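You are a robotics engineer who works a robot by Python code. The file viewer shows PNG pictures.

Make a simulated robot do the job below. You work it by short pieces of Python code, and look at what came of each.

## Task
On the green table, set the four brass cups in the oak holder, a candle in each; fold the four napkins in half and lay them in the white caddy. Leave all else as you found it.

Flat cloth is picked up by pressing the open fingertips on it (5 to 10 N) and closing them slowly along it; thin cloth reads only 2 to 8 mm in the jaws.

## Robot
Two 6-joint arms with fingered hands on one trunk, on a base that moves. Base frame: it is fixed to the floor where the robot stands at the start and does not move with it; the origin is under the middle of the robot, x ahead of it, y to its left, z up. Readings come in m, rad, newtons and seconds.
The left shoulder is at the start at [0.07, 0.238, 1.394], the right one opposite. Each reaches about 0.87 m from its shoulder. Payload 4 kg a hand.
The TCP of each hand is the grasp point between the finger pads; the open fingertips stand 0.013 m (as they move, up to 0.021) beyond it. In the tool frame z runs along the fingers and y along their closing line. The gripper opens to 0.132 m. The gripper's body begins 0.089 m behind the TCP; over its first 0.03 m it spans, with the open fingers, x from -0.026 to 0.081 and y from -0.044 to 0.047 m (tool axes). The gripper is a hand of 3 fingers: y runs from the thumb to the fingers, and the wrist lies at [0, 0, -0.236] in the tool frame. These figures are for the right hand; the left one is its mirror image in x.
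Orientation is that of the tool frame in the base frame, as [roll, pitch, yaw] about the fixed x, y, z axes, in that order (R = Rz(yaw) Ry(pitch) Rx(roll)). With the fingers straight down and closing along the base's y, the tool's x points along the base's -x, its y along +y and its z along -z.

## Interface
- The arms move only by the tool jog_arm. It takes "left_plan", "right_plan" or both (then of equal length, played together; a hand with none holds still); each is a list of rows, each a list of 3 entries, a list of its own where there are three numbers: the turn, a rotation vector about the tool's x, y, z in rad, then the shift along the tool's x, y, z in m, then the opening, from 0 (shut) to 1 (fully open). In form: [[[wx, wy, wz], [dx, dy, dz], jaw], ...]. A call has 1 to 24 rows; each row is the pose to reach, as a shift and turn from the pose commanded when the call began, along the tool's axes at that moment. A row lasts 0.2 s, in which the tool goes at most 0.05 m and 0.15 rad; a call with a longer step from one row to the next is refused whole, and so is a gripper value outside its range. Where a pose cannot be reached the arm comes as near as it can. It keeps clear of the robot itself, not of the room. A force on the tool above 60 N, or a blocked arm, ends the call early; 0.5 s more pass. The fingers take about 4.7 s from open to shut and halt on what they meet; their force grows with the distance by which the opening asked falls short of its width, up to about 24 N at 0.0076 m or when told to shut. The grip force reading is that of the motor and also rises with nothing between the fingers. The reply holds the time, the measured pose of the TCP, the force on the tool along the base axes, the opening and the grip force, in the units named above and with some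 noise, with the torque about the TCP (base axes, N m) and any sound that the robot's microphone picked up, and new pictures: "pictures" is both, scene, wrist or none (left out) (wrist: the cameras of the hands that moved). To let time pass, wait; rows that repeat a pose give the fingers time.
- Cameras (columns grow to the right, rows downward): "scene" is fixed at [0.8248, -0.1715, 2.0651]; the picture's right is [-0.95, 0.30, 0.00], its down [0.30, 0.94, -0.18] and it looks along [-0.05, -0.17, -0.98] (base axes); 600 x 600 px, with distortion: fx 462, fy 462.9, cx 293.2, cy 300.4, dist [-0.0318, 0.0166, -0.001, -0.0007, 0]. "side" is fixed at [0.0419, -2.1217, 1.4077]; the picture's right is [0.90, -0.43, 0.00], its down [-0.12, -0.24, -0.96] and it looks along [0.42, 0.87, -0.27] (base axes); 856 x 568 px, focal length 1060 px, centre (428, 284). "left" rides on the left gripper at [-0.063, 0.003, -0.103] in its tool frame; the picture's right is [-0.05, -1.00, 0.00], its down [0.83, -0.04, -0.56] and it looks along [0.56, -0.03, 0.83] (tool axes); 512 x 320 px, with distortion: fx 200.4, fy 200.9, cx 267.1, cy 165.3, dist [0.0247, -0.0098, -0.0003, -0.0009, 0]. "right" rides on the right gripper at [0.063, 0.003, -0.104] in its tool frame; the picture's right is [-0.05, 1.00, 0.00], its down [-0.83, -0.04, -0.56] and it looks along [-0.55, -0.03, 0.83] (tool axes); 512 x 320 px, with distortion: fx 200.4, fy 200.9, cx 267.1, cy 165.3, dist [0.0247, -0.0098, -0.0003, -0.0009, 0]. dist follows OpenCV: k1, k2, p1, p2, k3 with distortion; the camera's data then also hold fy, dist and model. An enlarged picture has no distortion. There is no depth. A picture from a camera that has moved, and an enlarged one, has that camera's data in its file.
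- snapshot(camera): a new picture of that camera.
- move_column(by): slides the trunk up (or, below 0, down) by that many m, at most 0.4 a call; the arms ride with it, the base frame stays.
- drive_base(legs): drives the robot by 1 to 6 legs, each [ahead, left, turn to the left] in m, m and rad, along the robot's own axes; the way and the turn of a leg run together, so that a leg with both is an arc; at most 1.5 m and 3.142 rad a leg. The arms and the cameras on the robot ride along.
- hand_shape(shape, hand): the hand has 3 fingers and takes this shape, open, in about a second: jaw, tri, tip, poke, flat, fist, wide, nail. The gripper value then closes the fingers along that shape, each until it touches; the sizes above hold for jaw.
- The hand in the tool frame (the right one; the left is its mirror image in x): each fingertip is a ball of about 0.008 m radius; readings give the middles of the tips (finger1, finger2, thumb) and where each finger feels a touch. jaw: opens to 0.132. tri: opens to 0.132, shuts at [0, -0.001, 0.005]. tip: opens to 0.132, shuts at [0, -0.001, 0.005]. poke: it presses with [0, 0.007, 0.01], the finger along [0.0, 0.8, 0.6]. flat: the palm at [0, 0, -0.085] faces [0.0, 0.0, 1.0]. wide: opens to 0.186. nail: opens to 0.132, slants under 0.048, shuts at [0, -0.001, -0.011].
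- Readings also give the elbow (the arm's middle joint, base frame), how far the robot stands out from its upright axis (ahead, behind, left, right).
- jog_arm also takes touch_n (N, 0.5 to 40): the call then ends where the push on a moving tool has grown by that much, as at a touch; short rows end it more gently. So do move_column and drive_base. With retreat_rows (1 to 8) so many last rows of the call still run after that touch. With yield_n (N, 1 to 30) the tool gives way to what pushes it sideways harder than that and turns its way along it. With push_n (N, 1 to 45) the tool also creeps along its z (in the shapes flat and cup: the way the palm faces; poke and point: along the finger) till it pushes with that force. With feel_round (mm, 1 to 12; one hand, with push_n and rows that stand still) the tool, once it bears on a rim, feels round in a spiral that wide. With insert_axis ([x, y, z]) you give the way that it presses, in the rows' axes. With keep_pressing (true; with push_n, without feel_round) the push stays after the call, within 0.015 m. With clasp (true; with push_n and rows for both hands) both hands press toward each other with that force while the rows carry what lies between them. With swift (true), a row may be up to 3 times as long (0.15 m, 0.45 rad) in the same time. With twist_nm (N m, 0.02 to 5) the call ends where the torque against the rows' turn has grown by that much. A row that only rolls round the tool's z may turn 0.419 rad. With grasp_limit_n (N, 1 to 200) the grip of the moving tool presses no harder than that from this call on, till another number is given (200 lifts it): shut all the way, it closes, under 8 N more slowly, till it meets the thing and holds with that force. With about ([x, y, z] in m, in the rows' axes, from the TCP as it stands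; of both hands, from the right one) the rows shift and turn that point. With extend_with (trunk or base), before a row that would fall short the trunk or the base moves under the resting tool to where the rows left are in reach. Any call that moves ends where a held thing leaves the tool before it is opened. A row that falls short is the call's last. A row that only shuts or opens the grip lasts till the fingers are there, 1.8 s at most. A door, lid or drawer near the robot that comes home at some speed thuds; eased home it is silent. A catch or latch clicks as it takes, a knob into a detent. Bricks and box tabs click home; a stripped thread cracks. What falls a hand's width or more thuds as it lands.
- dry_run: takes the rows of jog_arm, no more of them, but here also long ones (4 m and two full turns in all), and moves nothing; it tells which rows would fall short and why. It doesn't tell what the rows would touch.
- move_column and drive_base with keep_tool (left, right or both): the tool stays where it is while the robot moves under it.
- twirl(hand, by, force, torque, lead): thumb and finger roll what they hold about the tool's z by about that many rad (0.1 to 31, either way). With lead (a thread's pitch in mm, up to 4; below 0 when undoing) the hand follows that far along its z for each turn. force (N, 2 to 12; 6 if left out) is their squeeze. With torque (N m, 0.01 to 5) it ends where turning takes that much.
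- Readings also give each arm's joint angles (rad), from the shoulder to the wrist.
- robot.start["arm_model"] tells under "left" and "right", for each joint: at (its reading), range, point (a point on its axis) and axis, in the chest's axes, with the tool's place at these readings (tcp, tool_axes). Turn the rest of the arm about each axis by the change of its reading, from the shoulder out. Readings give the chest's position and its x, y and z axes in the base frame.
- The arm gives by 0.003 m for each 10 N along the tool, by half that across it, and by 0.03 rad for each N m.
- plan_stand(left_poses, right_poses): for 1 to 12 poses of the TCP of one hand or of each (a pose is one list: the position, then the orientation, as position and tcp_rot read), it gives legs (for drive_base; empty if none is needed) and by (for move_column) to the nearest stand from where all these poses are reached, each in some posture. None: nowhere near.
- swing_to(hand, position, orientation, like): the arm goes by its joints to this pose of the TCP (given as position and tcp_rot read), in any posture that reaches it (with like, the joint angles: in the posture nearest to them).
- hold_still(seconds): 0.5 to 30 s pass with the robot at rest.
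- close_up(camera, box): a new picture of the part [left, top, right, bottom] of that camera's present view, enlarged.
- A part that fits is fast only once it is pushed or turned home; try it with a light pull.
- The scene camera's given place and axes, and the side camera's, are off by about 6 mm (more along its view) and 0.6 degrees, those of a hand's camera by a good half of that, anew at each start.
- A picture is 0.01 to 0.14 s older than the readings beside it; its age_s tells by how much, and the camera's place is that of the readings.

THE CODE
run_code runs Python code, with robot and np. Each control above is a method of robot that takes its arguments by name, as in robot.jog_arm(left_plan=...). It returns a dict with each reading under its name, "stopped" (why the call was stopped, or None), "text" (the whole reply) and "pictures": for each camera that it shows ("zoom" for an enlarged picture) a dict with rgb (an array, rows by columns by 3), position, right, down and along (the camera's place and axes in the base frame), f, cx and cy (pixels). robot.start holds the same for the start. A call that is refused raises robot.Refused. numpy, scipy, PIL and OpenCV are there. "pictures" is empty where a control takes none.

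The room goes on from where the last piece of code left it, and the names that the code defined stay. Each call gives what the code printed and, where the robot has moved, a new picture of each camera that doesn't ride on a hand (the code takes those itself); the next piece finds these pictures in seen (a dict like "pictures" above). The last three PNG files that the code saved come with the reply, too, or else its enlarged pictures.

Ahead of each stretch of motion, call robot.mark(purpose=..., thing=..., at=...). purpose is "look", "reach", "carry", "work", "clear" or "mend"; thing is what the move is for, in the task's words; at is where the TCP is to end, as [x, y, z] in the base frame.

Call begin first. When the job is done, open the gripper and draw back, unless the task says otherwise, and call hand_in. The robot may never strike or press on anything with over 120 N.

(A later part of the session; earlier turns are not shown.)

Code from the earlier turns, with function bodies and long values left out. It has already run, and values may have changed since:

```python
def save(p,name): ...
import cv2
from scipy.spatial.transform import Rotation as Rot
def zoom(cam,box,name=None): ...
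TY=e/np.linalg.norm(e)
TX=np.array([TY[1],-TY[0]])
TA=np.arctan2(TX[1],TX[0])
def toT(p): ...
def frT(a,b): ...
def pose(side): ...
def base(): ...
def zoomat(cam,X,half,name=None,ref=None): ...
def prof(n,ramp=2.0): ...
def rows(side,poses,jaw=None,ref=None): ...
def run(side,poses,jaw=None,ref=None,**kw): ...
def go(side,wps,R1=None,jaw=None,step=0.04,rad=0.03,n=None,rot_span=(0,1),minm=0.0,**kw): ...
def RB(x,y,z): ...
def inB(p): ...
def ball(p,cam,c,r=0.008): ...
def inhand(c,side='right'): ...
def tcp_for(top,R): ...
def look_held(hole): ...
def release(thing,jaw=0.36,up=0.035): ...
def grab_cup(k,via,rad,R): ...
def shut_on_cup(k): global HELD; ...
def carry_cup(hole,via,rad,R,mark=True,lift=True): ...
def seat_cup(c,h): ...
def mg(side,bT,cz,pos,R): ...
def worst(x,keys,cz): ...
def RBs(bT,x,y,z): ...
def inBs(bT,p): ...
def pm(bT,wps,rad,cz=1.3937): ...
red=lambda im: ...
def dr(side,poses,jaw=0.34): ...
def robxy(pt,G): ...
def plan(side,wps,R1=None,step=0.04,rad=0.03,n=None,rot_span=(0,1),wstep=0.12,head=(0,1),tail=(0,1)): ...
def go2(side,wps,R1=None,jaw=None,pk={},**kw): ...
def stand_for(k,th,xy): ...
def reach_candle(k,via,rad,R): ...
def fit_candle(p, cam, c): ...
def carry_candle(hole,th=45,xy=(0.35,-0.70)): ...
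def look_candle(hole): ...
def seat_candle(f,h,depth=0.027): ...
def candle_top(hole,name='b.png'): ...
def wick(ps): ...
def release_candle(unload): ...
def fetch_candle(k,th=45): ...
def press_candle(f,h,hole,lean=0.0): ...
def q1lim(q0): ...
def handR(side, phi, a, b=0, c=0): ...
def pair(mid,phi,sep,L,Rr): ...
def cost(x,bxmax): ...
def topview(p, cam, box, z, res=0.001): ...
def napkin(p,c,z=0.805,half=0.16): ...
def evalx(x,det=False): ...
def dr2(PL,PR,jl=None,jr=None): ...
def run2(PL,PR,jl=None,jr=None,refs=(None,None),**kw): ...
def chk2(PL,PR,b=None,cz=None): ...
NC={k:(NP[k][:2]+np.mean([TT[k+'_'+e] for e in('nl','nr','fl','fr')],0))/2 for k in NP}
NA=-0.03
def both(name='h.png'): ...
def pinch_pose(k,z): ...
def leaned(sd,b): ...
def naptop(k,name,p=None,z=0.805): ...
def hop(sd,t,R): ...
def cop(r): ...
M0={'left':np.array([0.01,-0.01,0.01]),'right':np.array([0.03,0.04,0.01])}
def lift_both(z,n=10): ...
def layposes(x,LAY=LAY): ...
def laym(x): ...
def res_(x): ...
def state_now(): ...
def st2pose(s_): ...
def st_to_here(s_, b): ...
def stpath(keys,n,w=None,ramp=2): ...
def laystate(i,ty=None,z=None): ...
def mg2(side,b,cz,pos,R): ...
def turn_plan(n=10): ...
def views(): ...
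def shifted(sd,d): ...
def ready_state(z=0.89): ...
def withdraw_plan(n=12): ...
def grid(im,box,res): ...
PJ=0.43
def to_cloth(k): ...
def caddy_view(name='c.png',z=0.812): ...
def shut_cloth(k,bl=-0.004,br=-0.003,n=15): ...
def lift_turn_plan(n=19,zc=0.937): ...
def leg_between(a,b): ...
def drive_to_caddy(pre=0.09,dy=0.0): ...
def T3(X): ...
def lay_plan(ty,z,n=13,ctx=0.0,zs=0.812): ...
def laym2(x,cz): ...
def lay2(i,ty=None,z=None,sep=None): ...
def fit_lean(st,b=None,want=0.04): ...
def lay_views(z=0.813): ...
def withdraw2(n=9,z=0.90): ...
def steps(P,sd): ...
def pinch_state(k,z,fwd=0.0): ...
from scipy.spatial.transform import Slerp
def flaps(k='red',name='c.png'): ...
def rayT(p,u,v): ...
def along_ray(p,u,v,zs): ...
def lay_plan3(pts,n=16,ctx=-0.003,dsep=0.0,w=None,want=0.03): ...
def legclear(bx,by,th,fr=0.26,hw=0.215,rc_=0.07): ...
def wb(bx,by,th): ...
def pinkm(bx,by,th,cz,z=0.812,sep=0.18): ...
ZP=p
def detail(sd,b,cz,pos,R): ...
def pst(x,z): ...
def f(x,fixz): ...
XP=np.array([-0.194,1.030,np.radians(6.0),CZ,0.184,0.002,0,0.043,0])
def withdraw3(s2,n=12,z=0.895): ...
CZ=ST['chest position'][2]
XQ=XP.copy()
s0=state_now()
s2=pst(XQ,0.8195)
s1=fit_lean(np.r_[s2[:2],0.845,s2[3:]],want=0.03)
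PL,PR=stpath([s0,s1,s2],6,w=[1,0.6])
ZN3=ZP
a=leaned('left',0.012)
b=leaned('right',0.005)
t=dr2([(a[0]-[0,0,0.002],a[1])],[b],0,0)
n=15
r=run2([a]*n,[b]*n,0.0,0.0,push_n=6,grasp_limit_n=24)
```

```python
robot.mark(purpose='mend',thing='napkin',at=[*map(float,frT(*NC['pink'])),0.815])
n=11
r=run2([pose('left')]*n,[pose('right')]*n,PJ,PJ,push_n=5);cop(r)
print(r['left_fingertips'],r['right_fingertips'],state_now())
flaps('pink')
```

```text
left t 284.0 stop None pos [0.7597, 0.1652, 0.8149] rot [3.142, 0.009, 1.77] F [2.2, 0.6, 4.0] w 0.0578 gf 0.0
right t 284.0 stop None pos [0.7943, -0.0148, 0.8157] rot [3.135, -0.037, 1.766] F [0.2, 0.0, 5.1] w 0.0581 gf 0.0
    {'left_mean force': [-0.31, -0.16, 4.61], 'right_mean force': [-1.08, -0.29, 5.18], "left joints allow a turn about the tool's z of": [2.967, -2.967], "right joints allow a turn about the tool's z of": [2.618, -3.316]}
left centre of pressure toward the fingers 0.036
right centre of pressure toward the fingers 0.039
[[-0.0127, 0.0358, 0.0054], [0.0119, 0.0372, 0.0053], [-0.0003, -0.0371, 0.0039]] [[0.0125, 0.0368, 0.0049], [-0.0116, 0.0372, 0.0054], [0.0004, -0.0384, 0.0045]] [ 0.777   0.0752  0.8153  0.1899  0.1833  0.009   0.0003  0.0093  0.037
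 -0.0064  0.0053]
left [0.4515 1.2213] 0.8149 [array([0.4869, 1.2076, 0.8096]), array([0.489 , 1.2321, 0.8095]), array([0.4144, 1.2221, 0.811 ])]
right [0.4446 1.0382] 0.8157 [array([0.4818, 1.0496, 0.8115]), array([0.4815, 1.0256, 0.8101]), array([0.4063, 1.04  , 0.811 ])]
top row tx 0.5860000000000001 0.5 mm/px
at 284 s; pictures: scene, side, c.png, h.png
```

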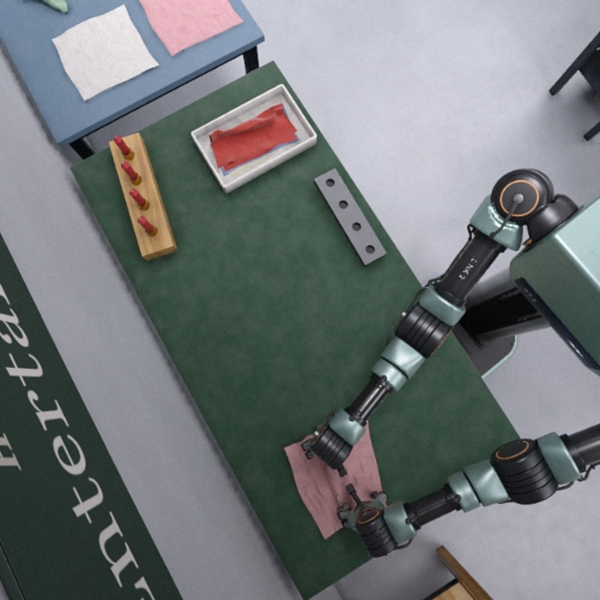

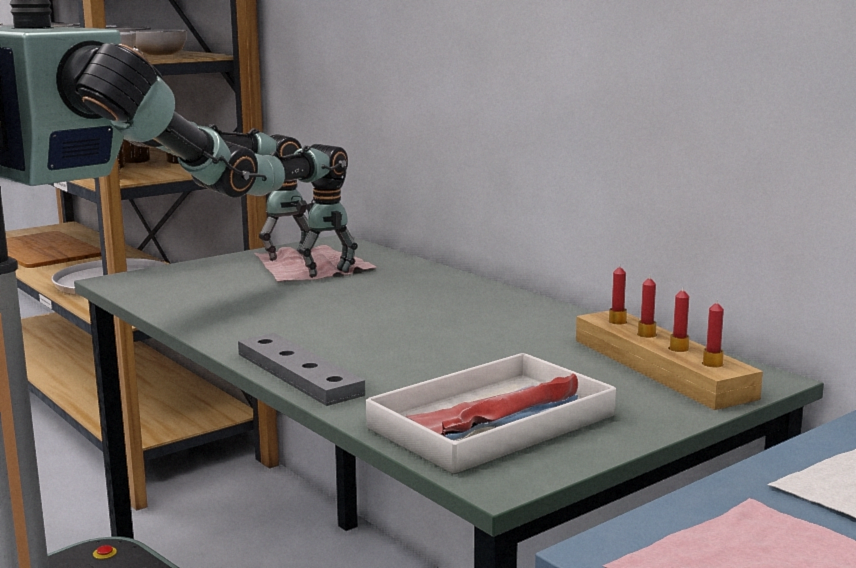

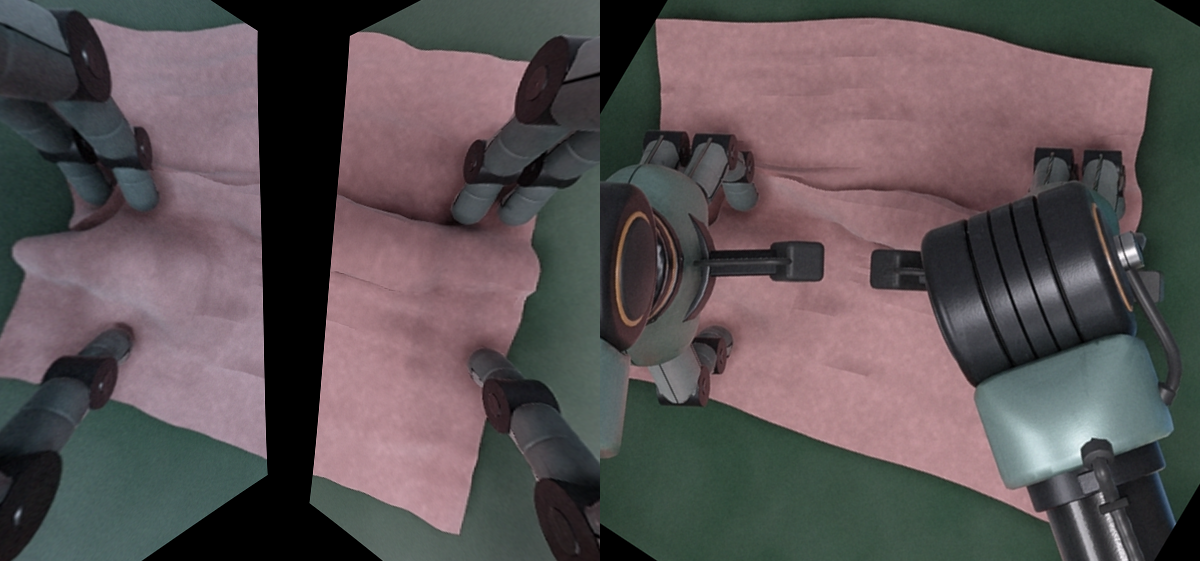

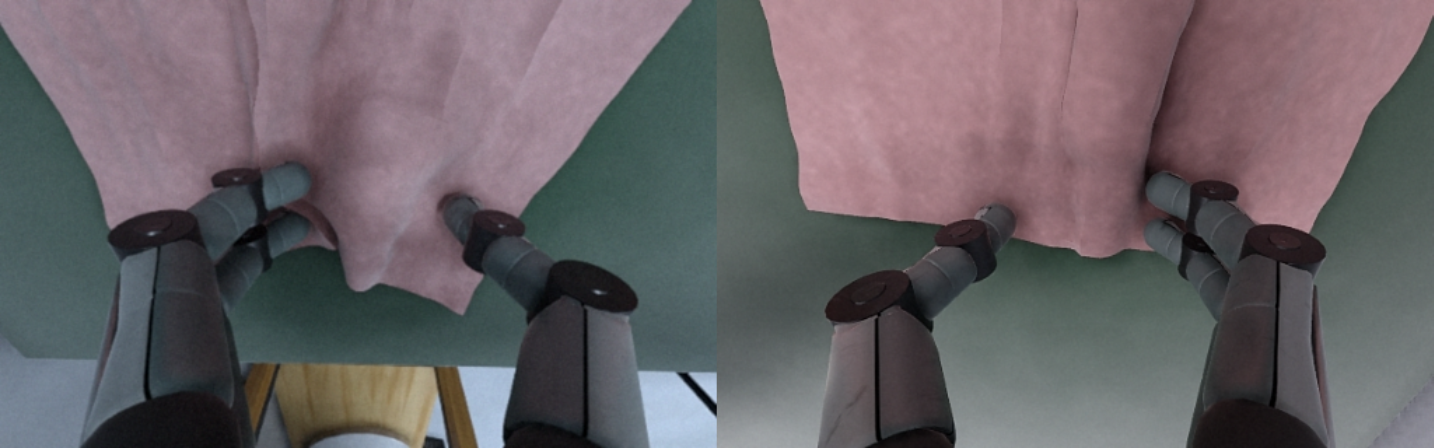

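```python
p0,R0=pose('left');th=p0+R0@np.array([0,-0.0375,0.004]);ax=np.array([-np.sin(TA+NA),np.cos(TA+NA),0])
D=np.r_[TX[:2]*(-0.064)+TY[:2]*(-0.014),0];P=[]
n=16;U=np.r_[0,0,prof(n-2,2)]
for i in range(n):
    Q=Rot.from_rotvec(ax*(-0.15)*min(1,(i+1)/3)).as_matrix();P.append((th+Q@(p0-th)+D*U[i],Q@R0))
print(np.array([mg2('left',base(),CZ,*p)[0] for p in P]).round(2));t=robot.dry_run(left_plan=rows('left',P,PJ))['text'];print(t);assert 'every row' in t
robot.mark(purpose='mend',thing='napkin',at=[*map(float,P[-1][0])])
r=run('left',P,PJ,push_n=5)
flaps('pink')
```

```text
[ 0.11  0.16  0.12  0.11  0.1   0.08  0.06  0.04  0.03  0.01 -0.   -0.02
 -0.03 -0.05 -0.06 -0.07]
left hand would fall short: row 12, 13, 14, 15, 16 (row 12: the arm would meet the robot's body; short by 0.003 m and 0.0 rad; the last pose is in reach with the trunk moved by 0.1 m; with extend_with the robot looks for a place from which the rows are in reach)
left fingertips at the last pose, as now bent (base frame): [[0.735, 0.132, 0.819], [0.733, 0.156, 0.819], [0.661, 0.129, 0.809]]
Traceback (most recent call last):
  File "code122", line 6, in <module>
    print(np.array([mg2('left',base(),CZ,*p)[0] for p in P]).round(2));t=robot.dry_run(left_plan=rows('left',P,PJ))['text'];print(t);assert 'every row' in t
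                                                                                                                                            ^^^^^^^^^^^^^^^^
AssertionError
at 284 s; pictures: scene, side
```

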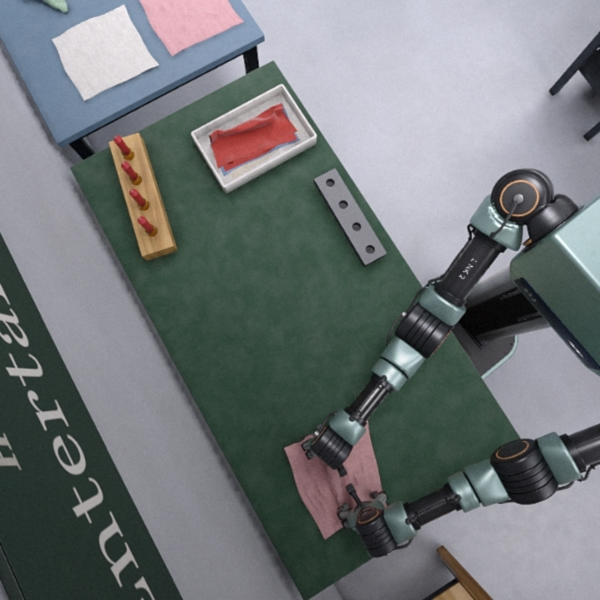

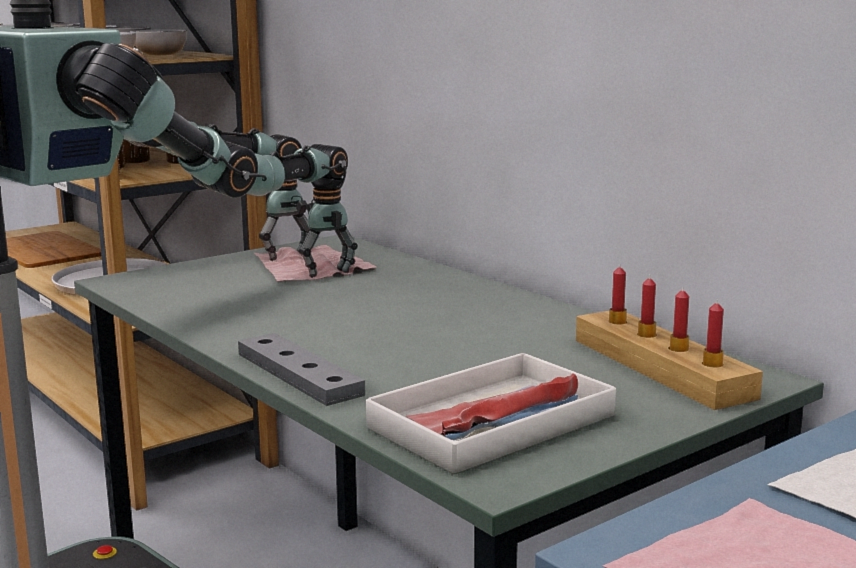

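```python
fwv=np.array([np.cos(TA+NA),np.sin(TA+NA),0])
def stroke(bb,aa):
    P=[]
    for i in range(n):
        Q=(Rot.from_rotvec(fwv*(-aa)*U[i])*Rot.from_rotvec(ax*(-bb)*min(1,(i+1)/3))).as_matrix();P.append((th+Q@(p0-th)+D*U[i],Q@R0))
    return P
for bb,aa in ((0.13,0.15),(0.13,0.22),(0.15,0.25)):
    P=stroke(bb,aa);print(bb,aa,np.array([mg2('left',base(),CZ,*p)[0] for p in P]).round(2));print(robot.dry_run(left_plan=rows('left',P,PJ))['text'])
```

```text
0.13 0.15 [0.1  0.17 0.14 0.13 0.12 0.12 0.11 0.1  0.09 0.09 0.08 0.08 0.07 0.07
 0.07 0.07]
every row is in reach
left fingertips at the last pose, as now bent (base frame): [[0.735, 0.134, 0.819], [0.733, 0.157, 0.815], [0.661, 0.129, 0.809]]
0.13 0.22 [0.1  0.17 0.14 0.14 0.13 0.13 0.13 0.12 0.12 0.12 0.12 0.12 0.12 0.12
 0.13 0.13]
every row is in reach
left fingertips at the last pose, as now bent (base frame): [[0.735, 0.134, 0.82], [0.733, 0.158, 0.814], [0.661, 0.129, 0.809]]
0.15 0.25 [0.11 0.16 0.13 0.13 0.12 0.12 0.12 0.12 0.12 0.12 0.13 0.13 0.13 0.14
 0.14 0.15]
every row is in reach
left fingertips at the last pose, as now bent (base frame): [[0.735, 0.135, 0.822], [0.732, 0.158, 0.816], [0.661, 0.129, 0.809]]
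at 284 s; pictures: scene, side
```

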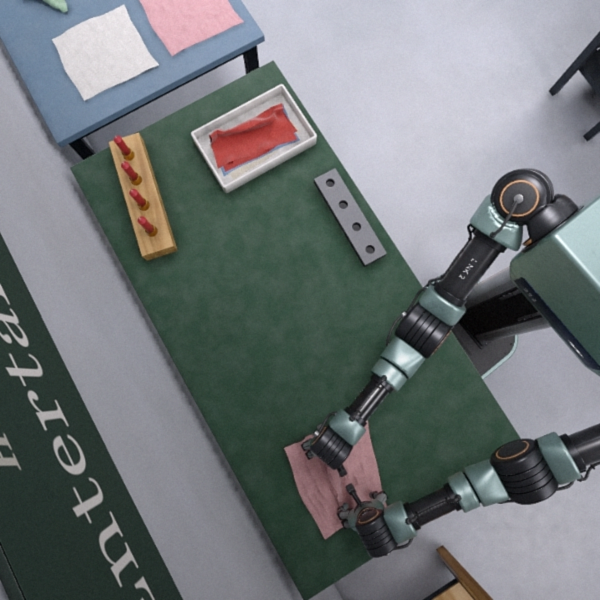

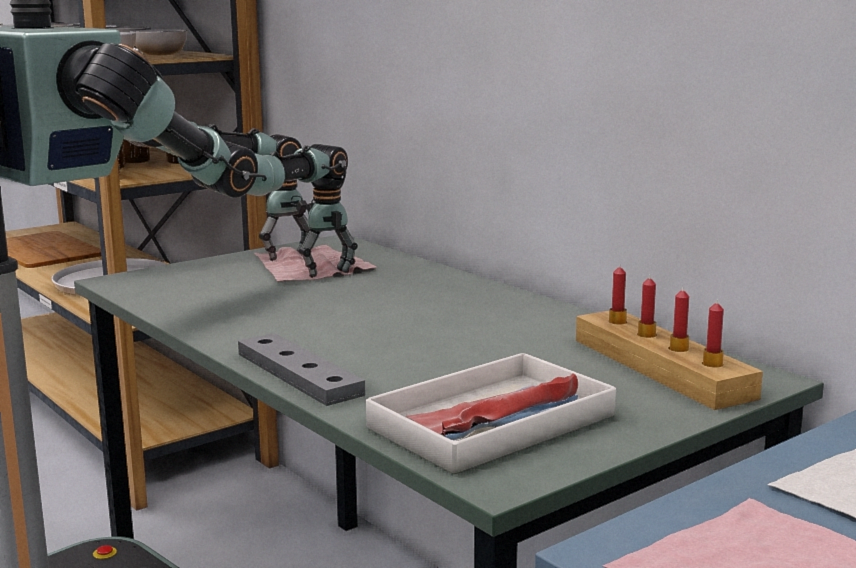

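```python
P=stroke(0.17,0.17);t=robot.dry_run(left_plan=rows('left',P,PJ))['text'];assert 'every row' in t
robot.mark(purpose='mend',thing='napkin',at=[*map(float,P[-1][0])])
r=run('left',P,PJ,push_n=4.5)
flaps('pink');zoomat('side',np.r_[frT(*NC['pink']),0.83],60,'b.png')
```

```text
left t 287.6 stop None pos [0.6971, 0.1389, 0.8211] rot [2.979, 0.182, 1.764] F [3.0, 1.5, 5.9] w 0.0585 gf 0.0
    {'left_touch': [None, None, [0.0052, -0.0424, 0.0139]], "left joints allow a turn about the tool's z of": [2.967, -2.967]}
left [0.3846 1.2098] 0.8211 [array([0.4203, 1.1962, 0.8239]), array([0.4215, 1.2214, 0.8195]), array([0.3462, 1.2094, 0.8111])]
right [0.445  1.0382] 0.8153 [array([0.4823, 1.0497, 0.8111]), array([0.4809, 1.0247, 0.81  ]), array([0.4067, 1.04  , 0.8106])]
top row tx 0.5860000000000001 0.5 mm/px
at 288 s; pictures: scene, side, c.png, h.png, b.png
```

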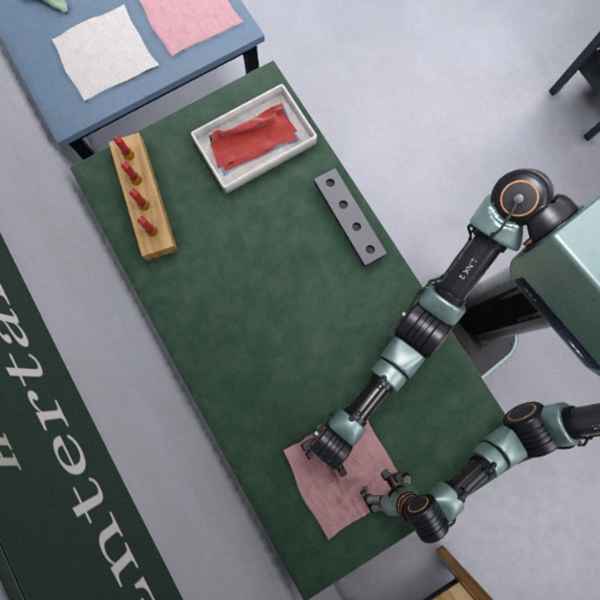

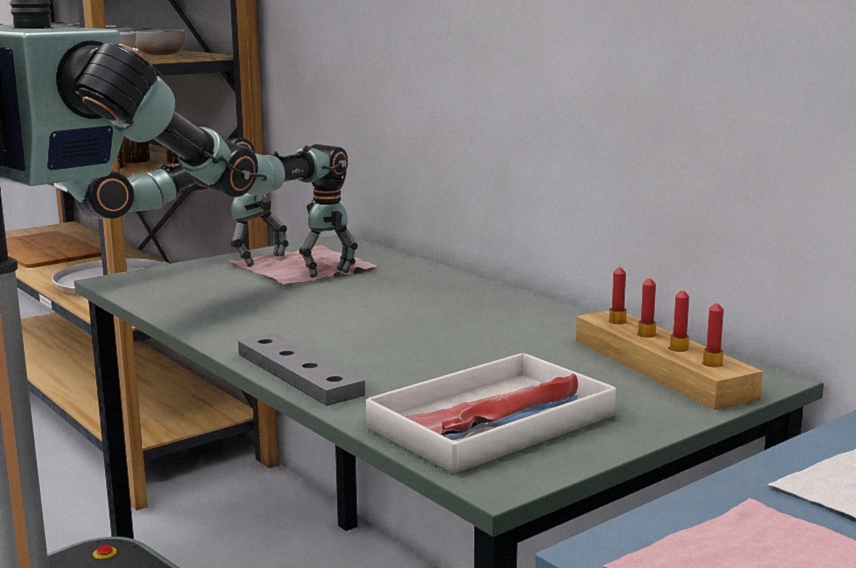

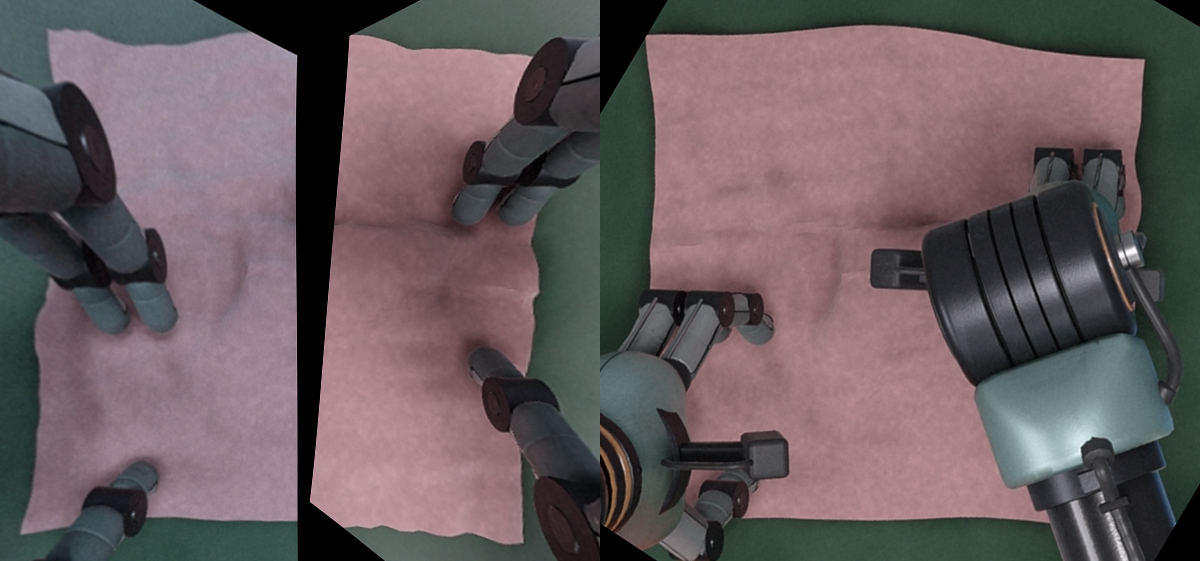

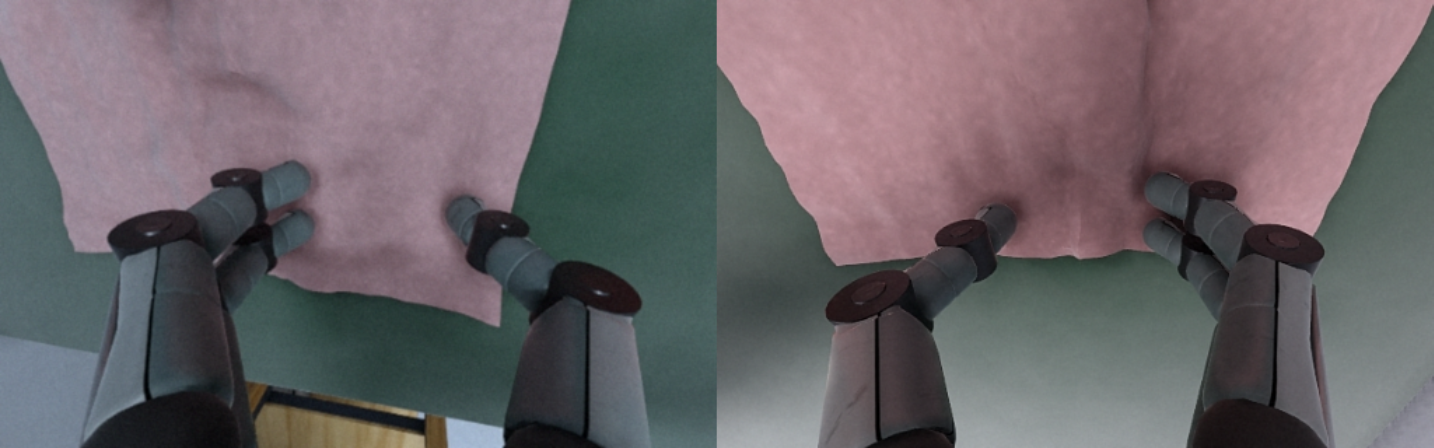

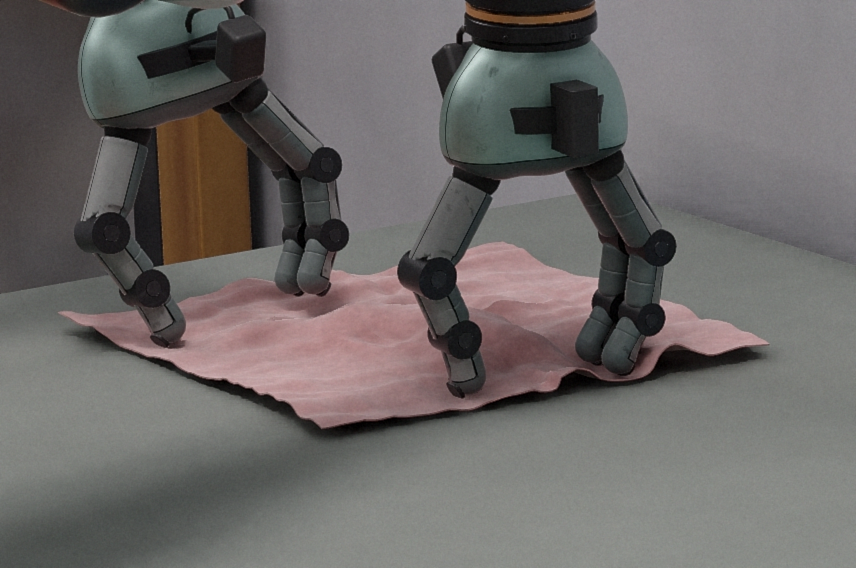

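```python
phi=TA+NA-0.008
tl=(np.r_[frT(0.4475,1.2215),0.8205],handR('left',phi,0.005,0.0,0));tr=(np.r_[frT(0.4395,1.0395),0.8205],handR('right',phi,0.012,-0.008,0))
def hop(sd,t,n,h):
    p0,R0=pose(sd);sl=Slerp([0,1],Rot.from_matrix([R0,t[1]]));U=np.r_[0,prof(n-2,2),1];P=[]
    for i,u in enumerate(U):
        q=p0+(t[0]-p0)*u;q[2]+=h[i];P.append((q,sl(min(u,1)).as_matrix()))
    return P
PL=hop('left',tl,8,[0.007,0.012,0.013,0.012,0.010,0.008,0.005,0.0015]);PR=hop('right',tr,8,[0.003,0.006,0.007,0.007,0.006,0.005,0.0035,0.0015])
chk2(PL,PR);t=dr2(PL,PR,PJ,PJ);print(t)
print(dr2([(tl[0]-[0,0,0.008],tl[1])],[(tr[0]-[0,0,0.008],handR('right',phi,0.012,-0.014,0))],PJ,PJ))
```

```text
left [0.07 0.08 0.09 0.12 0.16 0.14 0.08 0.07]
right [ 0.03  0.03  0.02  0.01  0.01  0.   -0.    0.  ]
every row is in reach
left fingertips at the last pose, as now bent (base frame): [[0.793, 0.16, 0.812], [0.789, 0.183, 0.812], [0.717, 0.157, 0.813]]
right fingertips at the last pose, as now bent (base frame): [[0.822, 0.004, 0.815], [0.827, -0.02, 0.815], [0.751, -0.022, 0.816]]
every row is in reach
left fingertips at the last pose, as now bent (base frame): [[0.793, 0.16, 0.803], [0.789, 0.183, 0.802], [0.717, 0.157, 0.804]]
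right fingertips at the last pose, as now bent (base frame): [[0.822, 0.004, 0.806], [0.827, -0.02, 0.806], [0.751, -0.022, 0.806]]
at 288 s; pictures: scene, side
```

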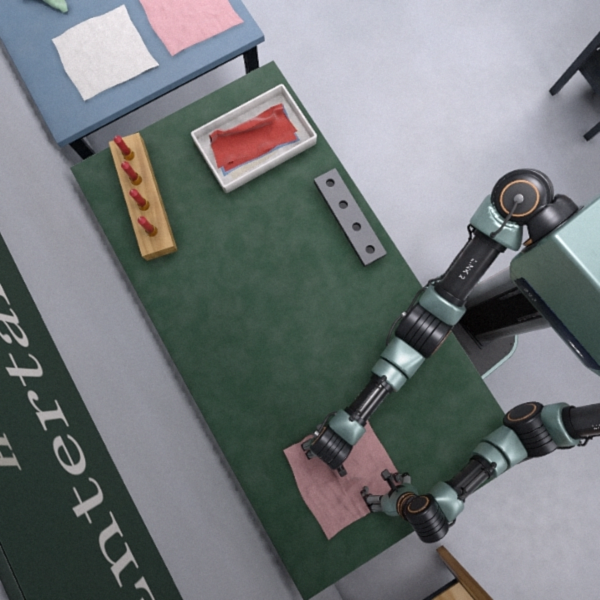

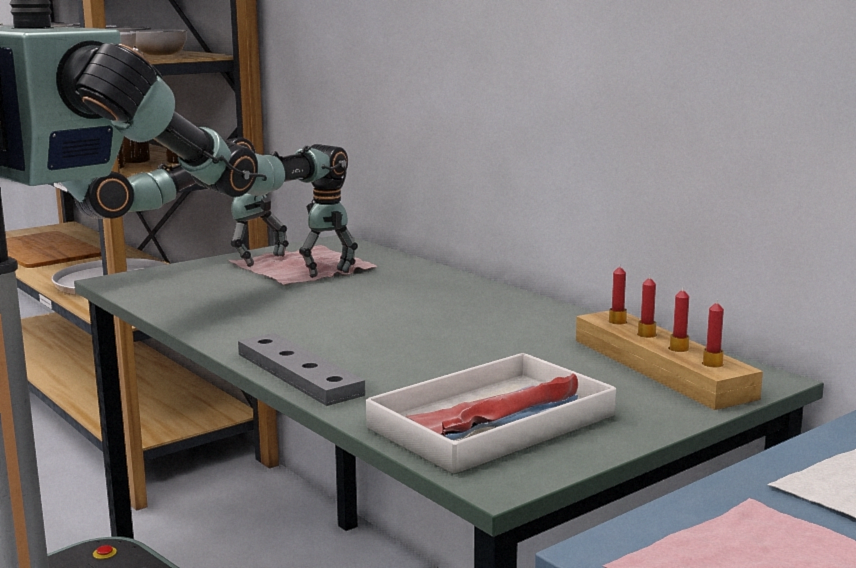

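```python
PL=hop('left',tl,8,[0.009,0.015,0.016,0.015,0.013,0.011,0.008,0.0045]);PR=hop('right',tr,8,[0.003,0.006,0.007,0.007,0.006,0.005,0.0035,0.0015])
robot.mark(purpose='mend',thing='napkin',at=[*map(float,(tl[0]+tr[0])/2)])
r=run2(PL,PR,PJ,PJ);print(state_now())
for sd in('left','right'): M0[sd]=np.array(r[sd+'_moment'])
print(M0,[toT(pose(sd)[0]) for sd in('left','right')])
robot.mark(purpose='work',thing='napkin',at=[*map(float,frT(*NC['pink'])),0.815])
r=run2([tl]*5,[tr]*5,PJ,PJ,push_n=6.5);cop(r);print(r['left_moment'],r['right_moment'],state_now())
flaps('pink')
```

```text
left t 289.4 stop None pos [0.7554, 0.1646, 0.8205] rot [-3.135, 0.009, 1.768] F [0.0, 0.0, 0.0] w 0.0566 gf 0.1
right t 289.4 stop None pos [0.7884, -0.0154, 0.8203] rot [3.136, -0.014, 1.766] F [0.3, -0.2, 0.0] w 0.057 gf 0.1
    {"left joints allow a turn about the tool's z of": [2.967, -2.967], "right joints allow a turn about the tool's z of": [2.618, -3.316]}
[ 0.7719  0.0746  0.8204  0.1813  0.183   0.0091  0.0064  0.0159  0.0141
 -0.0054  0.0139]
{'left': array([ 0.  , -0.01,  0.02]), 'right': array([0.01, 0.05, 0.  ])} [array([0.4472, 1.2217]), array([0.4387, 1.0389])]
left t 290.9 stop None pos [0.7563, 0.164, 0.8146] rot [3.135, 0.0, 1.759] F [-1.8, -0.9, 7.7] w 0.0562 gf 0.1
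right t 290.9 stop None pos [0.7894, -0.014, 0.8147] rot [3.131, -0.014, 1.756] F [-0.3, -1.1, 6.8] w 0.057 gf 0.0
    {'left_mean force': [-0.89, -0.22, 3.85], 'right_mean force': [0.12, -0.89, 3.77], "left joints allow a turn about the tool's z of": [2.967, -2.967], "right joints allow a turn about the tool's z of": [2.618, -3.316]}
left centre of pressure toward the fingers 0.007
right centre of pressure toward the fingers 0.023
[-0.01, -0.07, -0.01] [0.02, -0.11, -0.03] [ 0.7729  0.075   0.8146  0.1839  0.1811 -0.     -0.0066  0.0043  0.014
 -0.0106  0.0013]
left [0.4479 1.2209] 0.8146 [array([0.4832, 1.2068, 0.8094]), array([0.4845, 1.2314, 0.8094]), array([0.4107, 1.2224, 0.8101])]
right [0.44   1.0401] 0.8147 [array([0.4757, 1.0502, 0.8104]), array([0.4754, 1.0265, 0.8101]), array([0.4017, 1.0422, 0.8098])]
top row tx 0.5860000000000001 0.5 mm/px
at 291 s; pictures: scene, side, c.png, h.png
```

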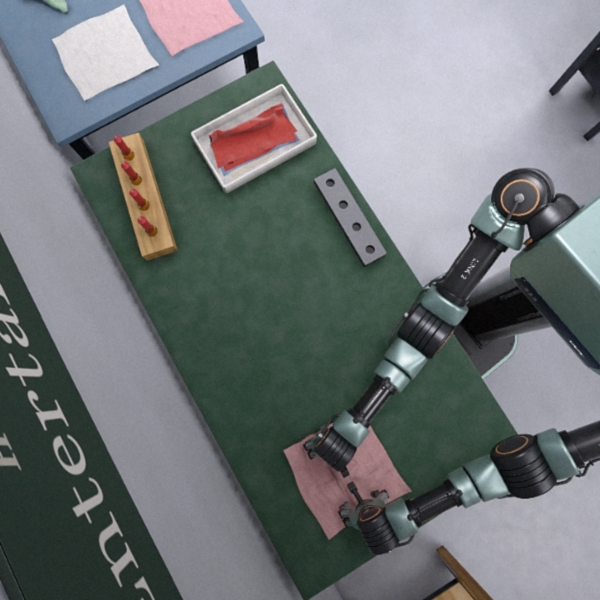

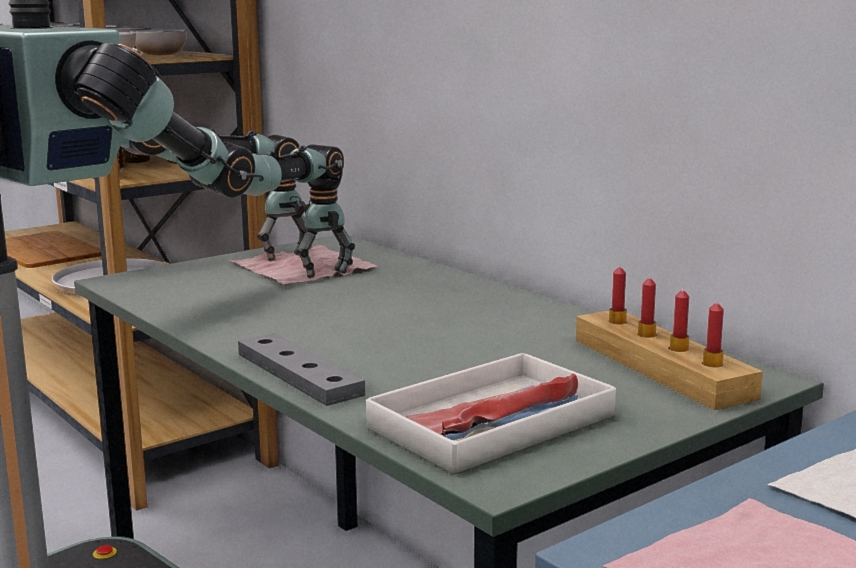

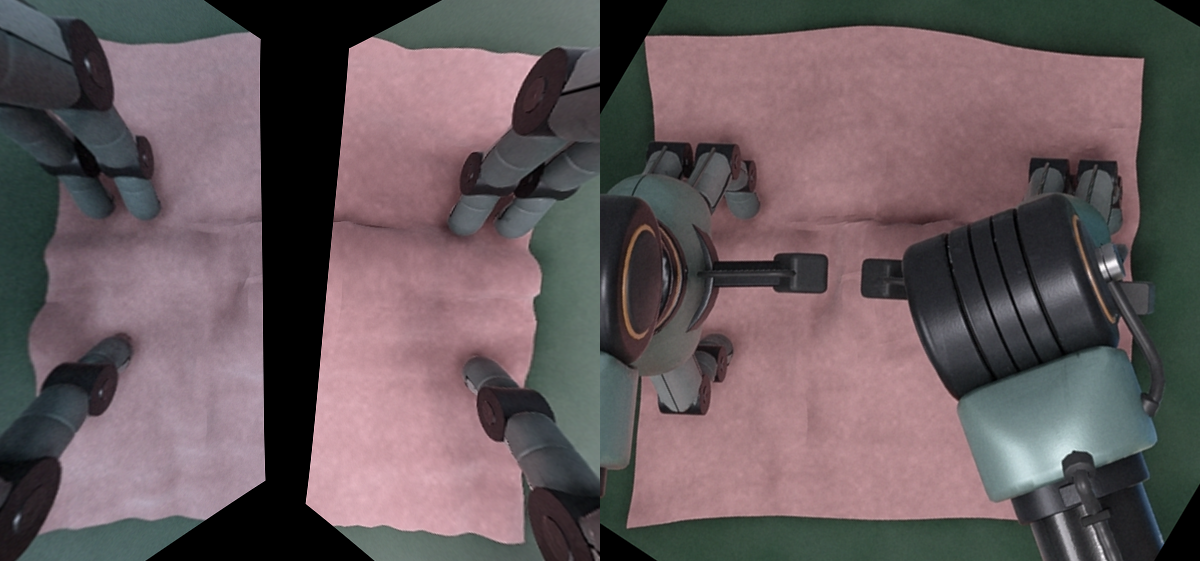

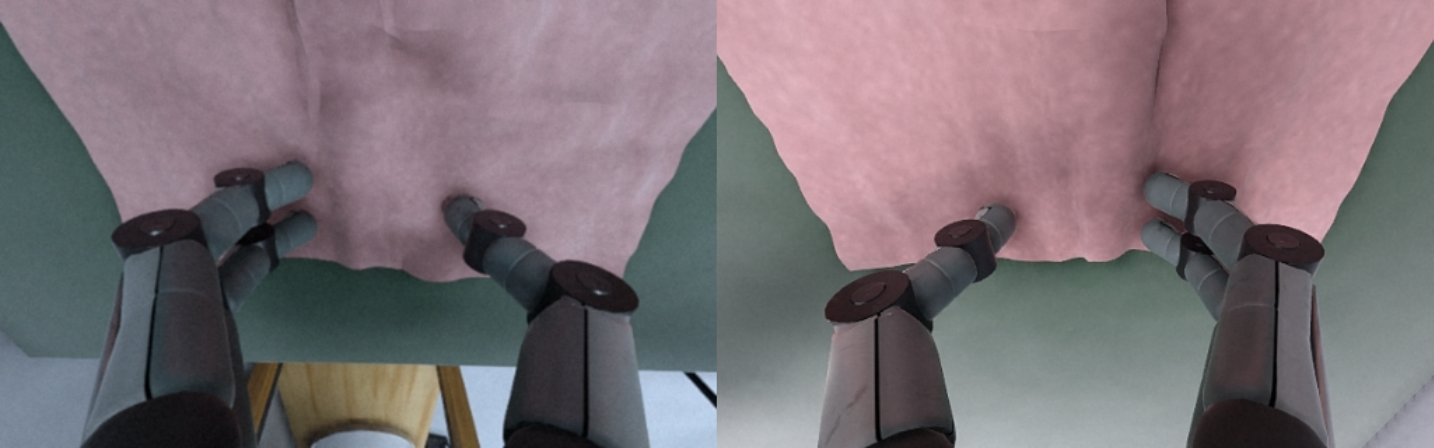

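```python
a=leaned('left',-0.0025);b=leaned('right',-0.006)
t=dr2([a],[b],0,0);print(t.split('\n')[0]);assert 'every row' in t
n=15
r=run2([a]*n,[b]*n,0.0,0.0,push_n=6,grasp_limit_n=24)
print(r['left_fingertips'],r['right_fingertips'],state_now())
flaps('pink');zoomat('side',np.r_[frT(*NC['pink']),0.83],60,'b.png')
```

```text
every row is in reach
left t 294.4 stop None pos [0.7557, 0.1641, 0.8111] rot [3.135, 0.0, 1.759] F [0.9, -0.4, 2.6] w 0.0072 gf 24.4
right t 294.4 stop None pos [0.7889, -0.0135, 0.8118] rot [3.131, -0.016, 1.758] F [-0.5, 0.4, 5.4] w 0.0103 gf 24.0
    {'left_mean force': [0.28, -0.33, 5.01], 'right_mean force': [0.91, -0.15, 5.08], "left joints allow a turn about the tool's z of": [2.967, -2.967], "right joints allow a turn about the tool's z of": [2.618, -3.316]}
[[-0.0119, -0.001, -0.0012], [0.0117, -0.0069, 0.0004], [-0.0002, -0.0091, -0.0009]] [[0.0122, -0.006, 0.0023], [-0.012, 0.0026, -0.0001], [-0.0002, -0.0118, 0.0001]] [ 0.7723  0.0753  0.8115  0.1848  0.1807 -0.     -0.0066  0.0034  0.016
 -0.0106  0.0024]
left [0.4474 1.2212] 0.8111 [array([0.4459, 1.2093, 0.8123]), array([0.4409, 1.2331, 0.8107]), array([0.4382, 1.2213, 0.8119])]
right [0.4397 1.0407] 0.8118 [array([0.4342, 1.0531, 0.8096]), array([0.4418, 1.0286, 0.8117]), array([0.4279, 1.0409, 0.8116])]
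top row tx 0.5860000000000001 0.5 mm/px
at 294 s; pictures: scene, side, c.png, h.png, b.png
```

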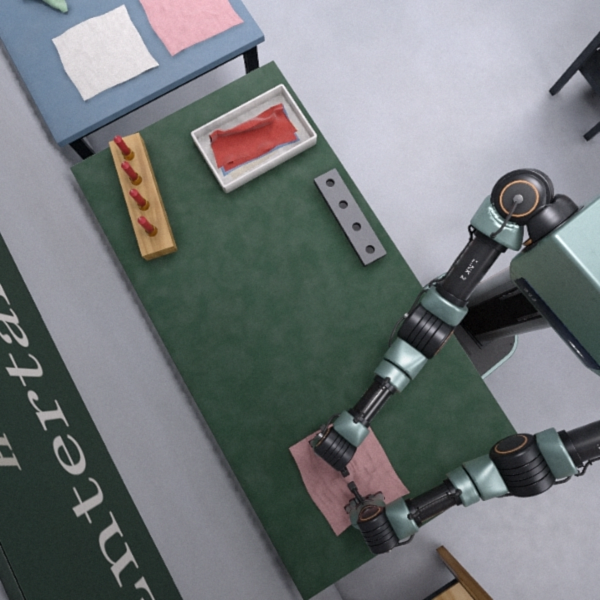

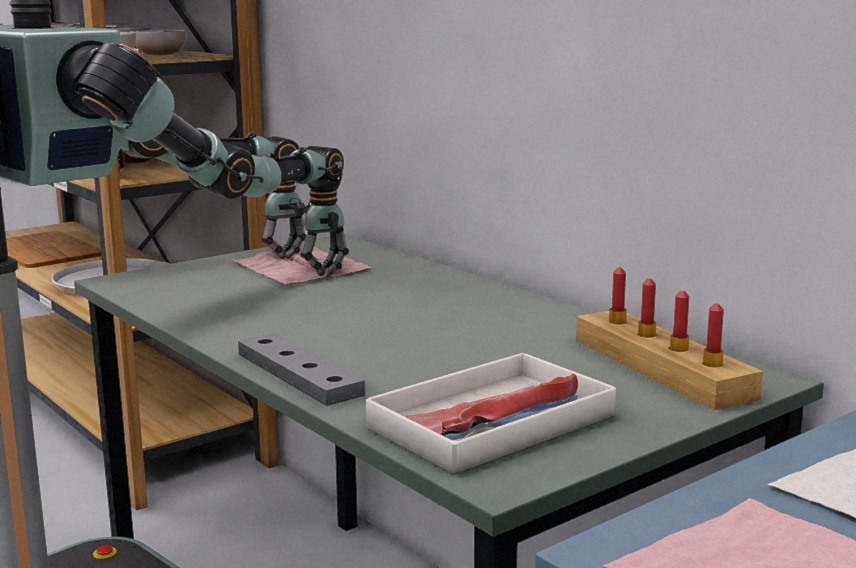

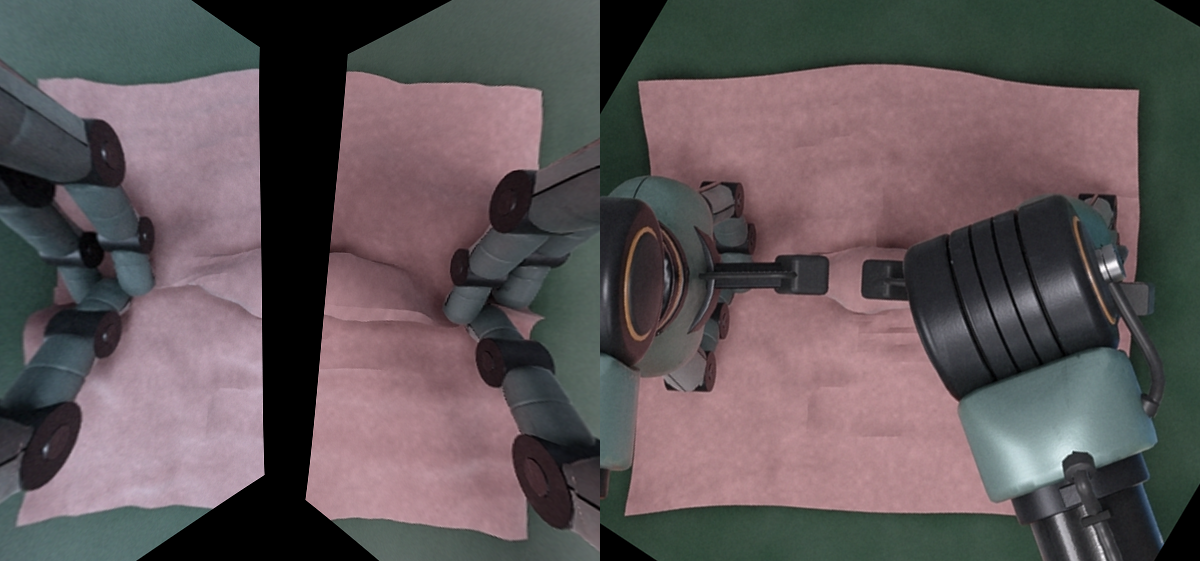

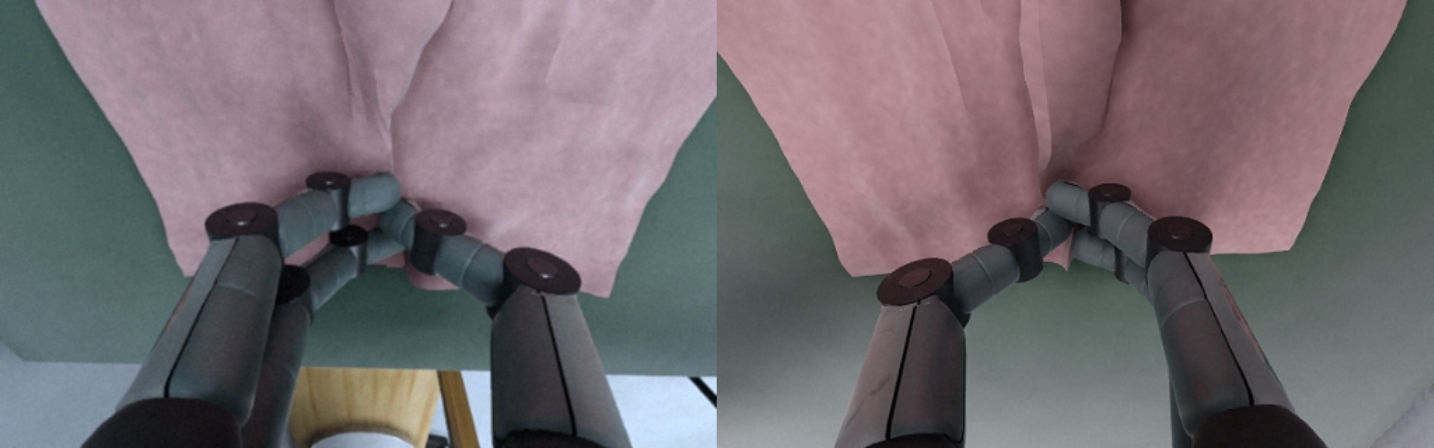

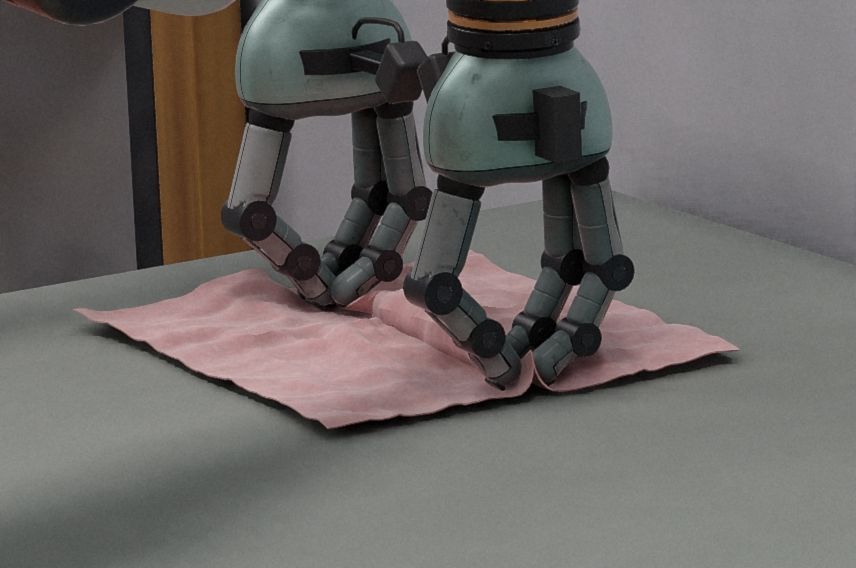

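```python
a=zoom('left',[210,100,330,220]);b=zoom('right',[190,100,310,220]);save(cv2.resize(np.hstack([a['rgb'],b['rgb']]),None,fx=1.5,fy=1.5),'a.png')
zoomat('side',pose('left')[0],22,'b.png');zoomat('side',pose('right')[0],22,'c.png');print(r['text'])
```

```text
time_s: 294.4
left_position: [0.7557, 0.1641, 0.8111]
left_tcp_rot: [3.135, 0.0, 1.759]
left_wrist_force: [0.9, -0.4, 2.6]
left_mean force: [0.28, -0.33, 5.01]
left_moment: [0.02, 0.03, 0.01]
left_gripper_width: 0.0072
left_gripper_force: 24.4
left_shape: jaw
left_fingertips: [[-0.0119, -0.001, -0.0012], [0.0117, -0.0069, 0.0004], [-0.0002, -0.0091, -0.0009]]
left_joint angles: [0.991, -0.194, 0.0, 0.456, -0.106, -1.445, 0.021]
left_elbow: [0.445, 0.115, 1.115]
right_position: [0.7889, -0.0135, 0.8118]
right_tcp_rot: [3.131, -0.016, 1.758]
right_wrist_force: [-0.5, 0.4, 5.4]
right_mean force: [0.91, -0.15, 5.08]
right_moment: [0.06, 0.09, -0.01]
right_gripper_width: 0.0103
right_gripper_force: 24.0
right_shape: jaw
right_fingertips: [[0.0122, -0.006, 0.0023], [-0.012, 0.0026, -0.0001], [-0.0002, -0.0118, 0.0001]]
right_joint angles: [0.852, -0.304, 0.0, 0.682, -0.187, -1.541, 0.389]
right_elbow: [0.523, -0.195, 1.083]
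left joints allow a turn about the tool's z of: [2.967, -2.967]
right joints allow a turn about the tool's z of: [2.618, -3.316]
trunk travel left (down, up): [-0.708, 0.232]
robot x, y, heading: [0.1751, -0.1665, 0.338]
stands out: [0.71, 0.27, 0.3, 0.31]
chest position: [0.1774, -0.1669, 1.2619]
chest axes: [[0.9424, 0.3344, -0.0027], [-0.3344, 0.9424, -0.0001], [0.0025, 0.001, 1.0]]
at 294 s; pictures: a.png, b.png, c.png
```

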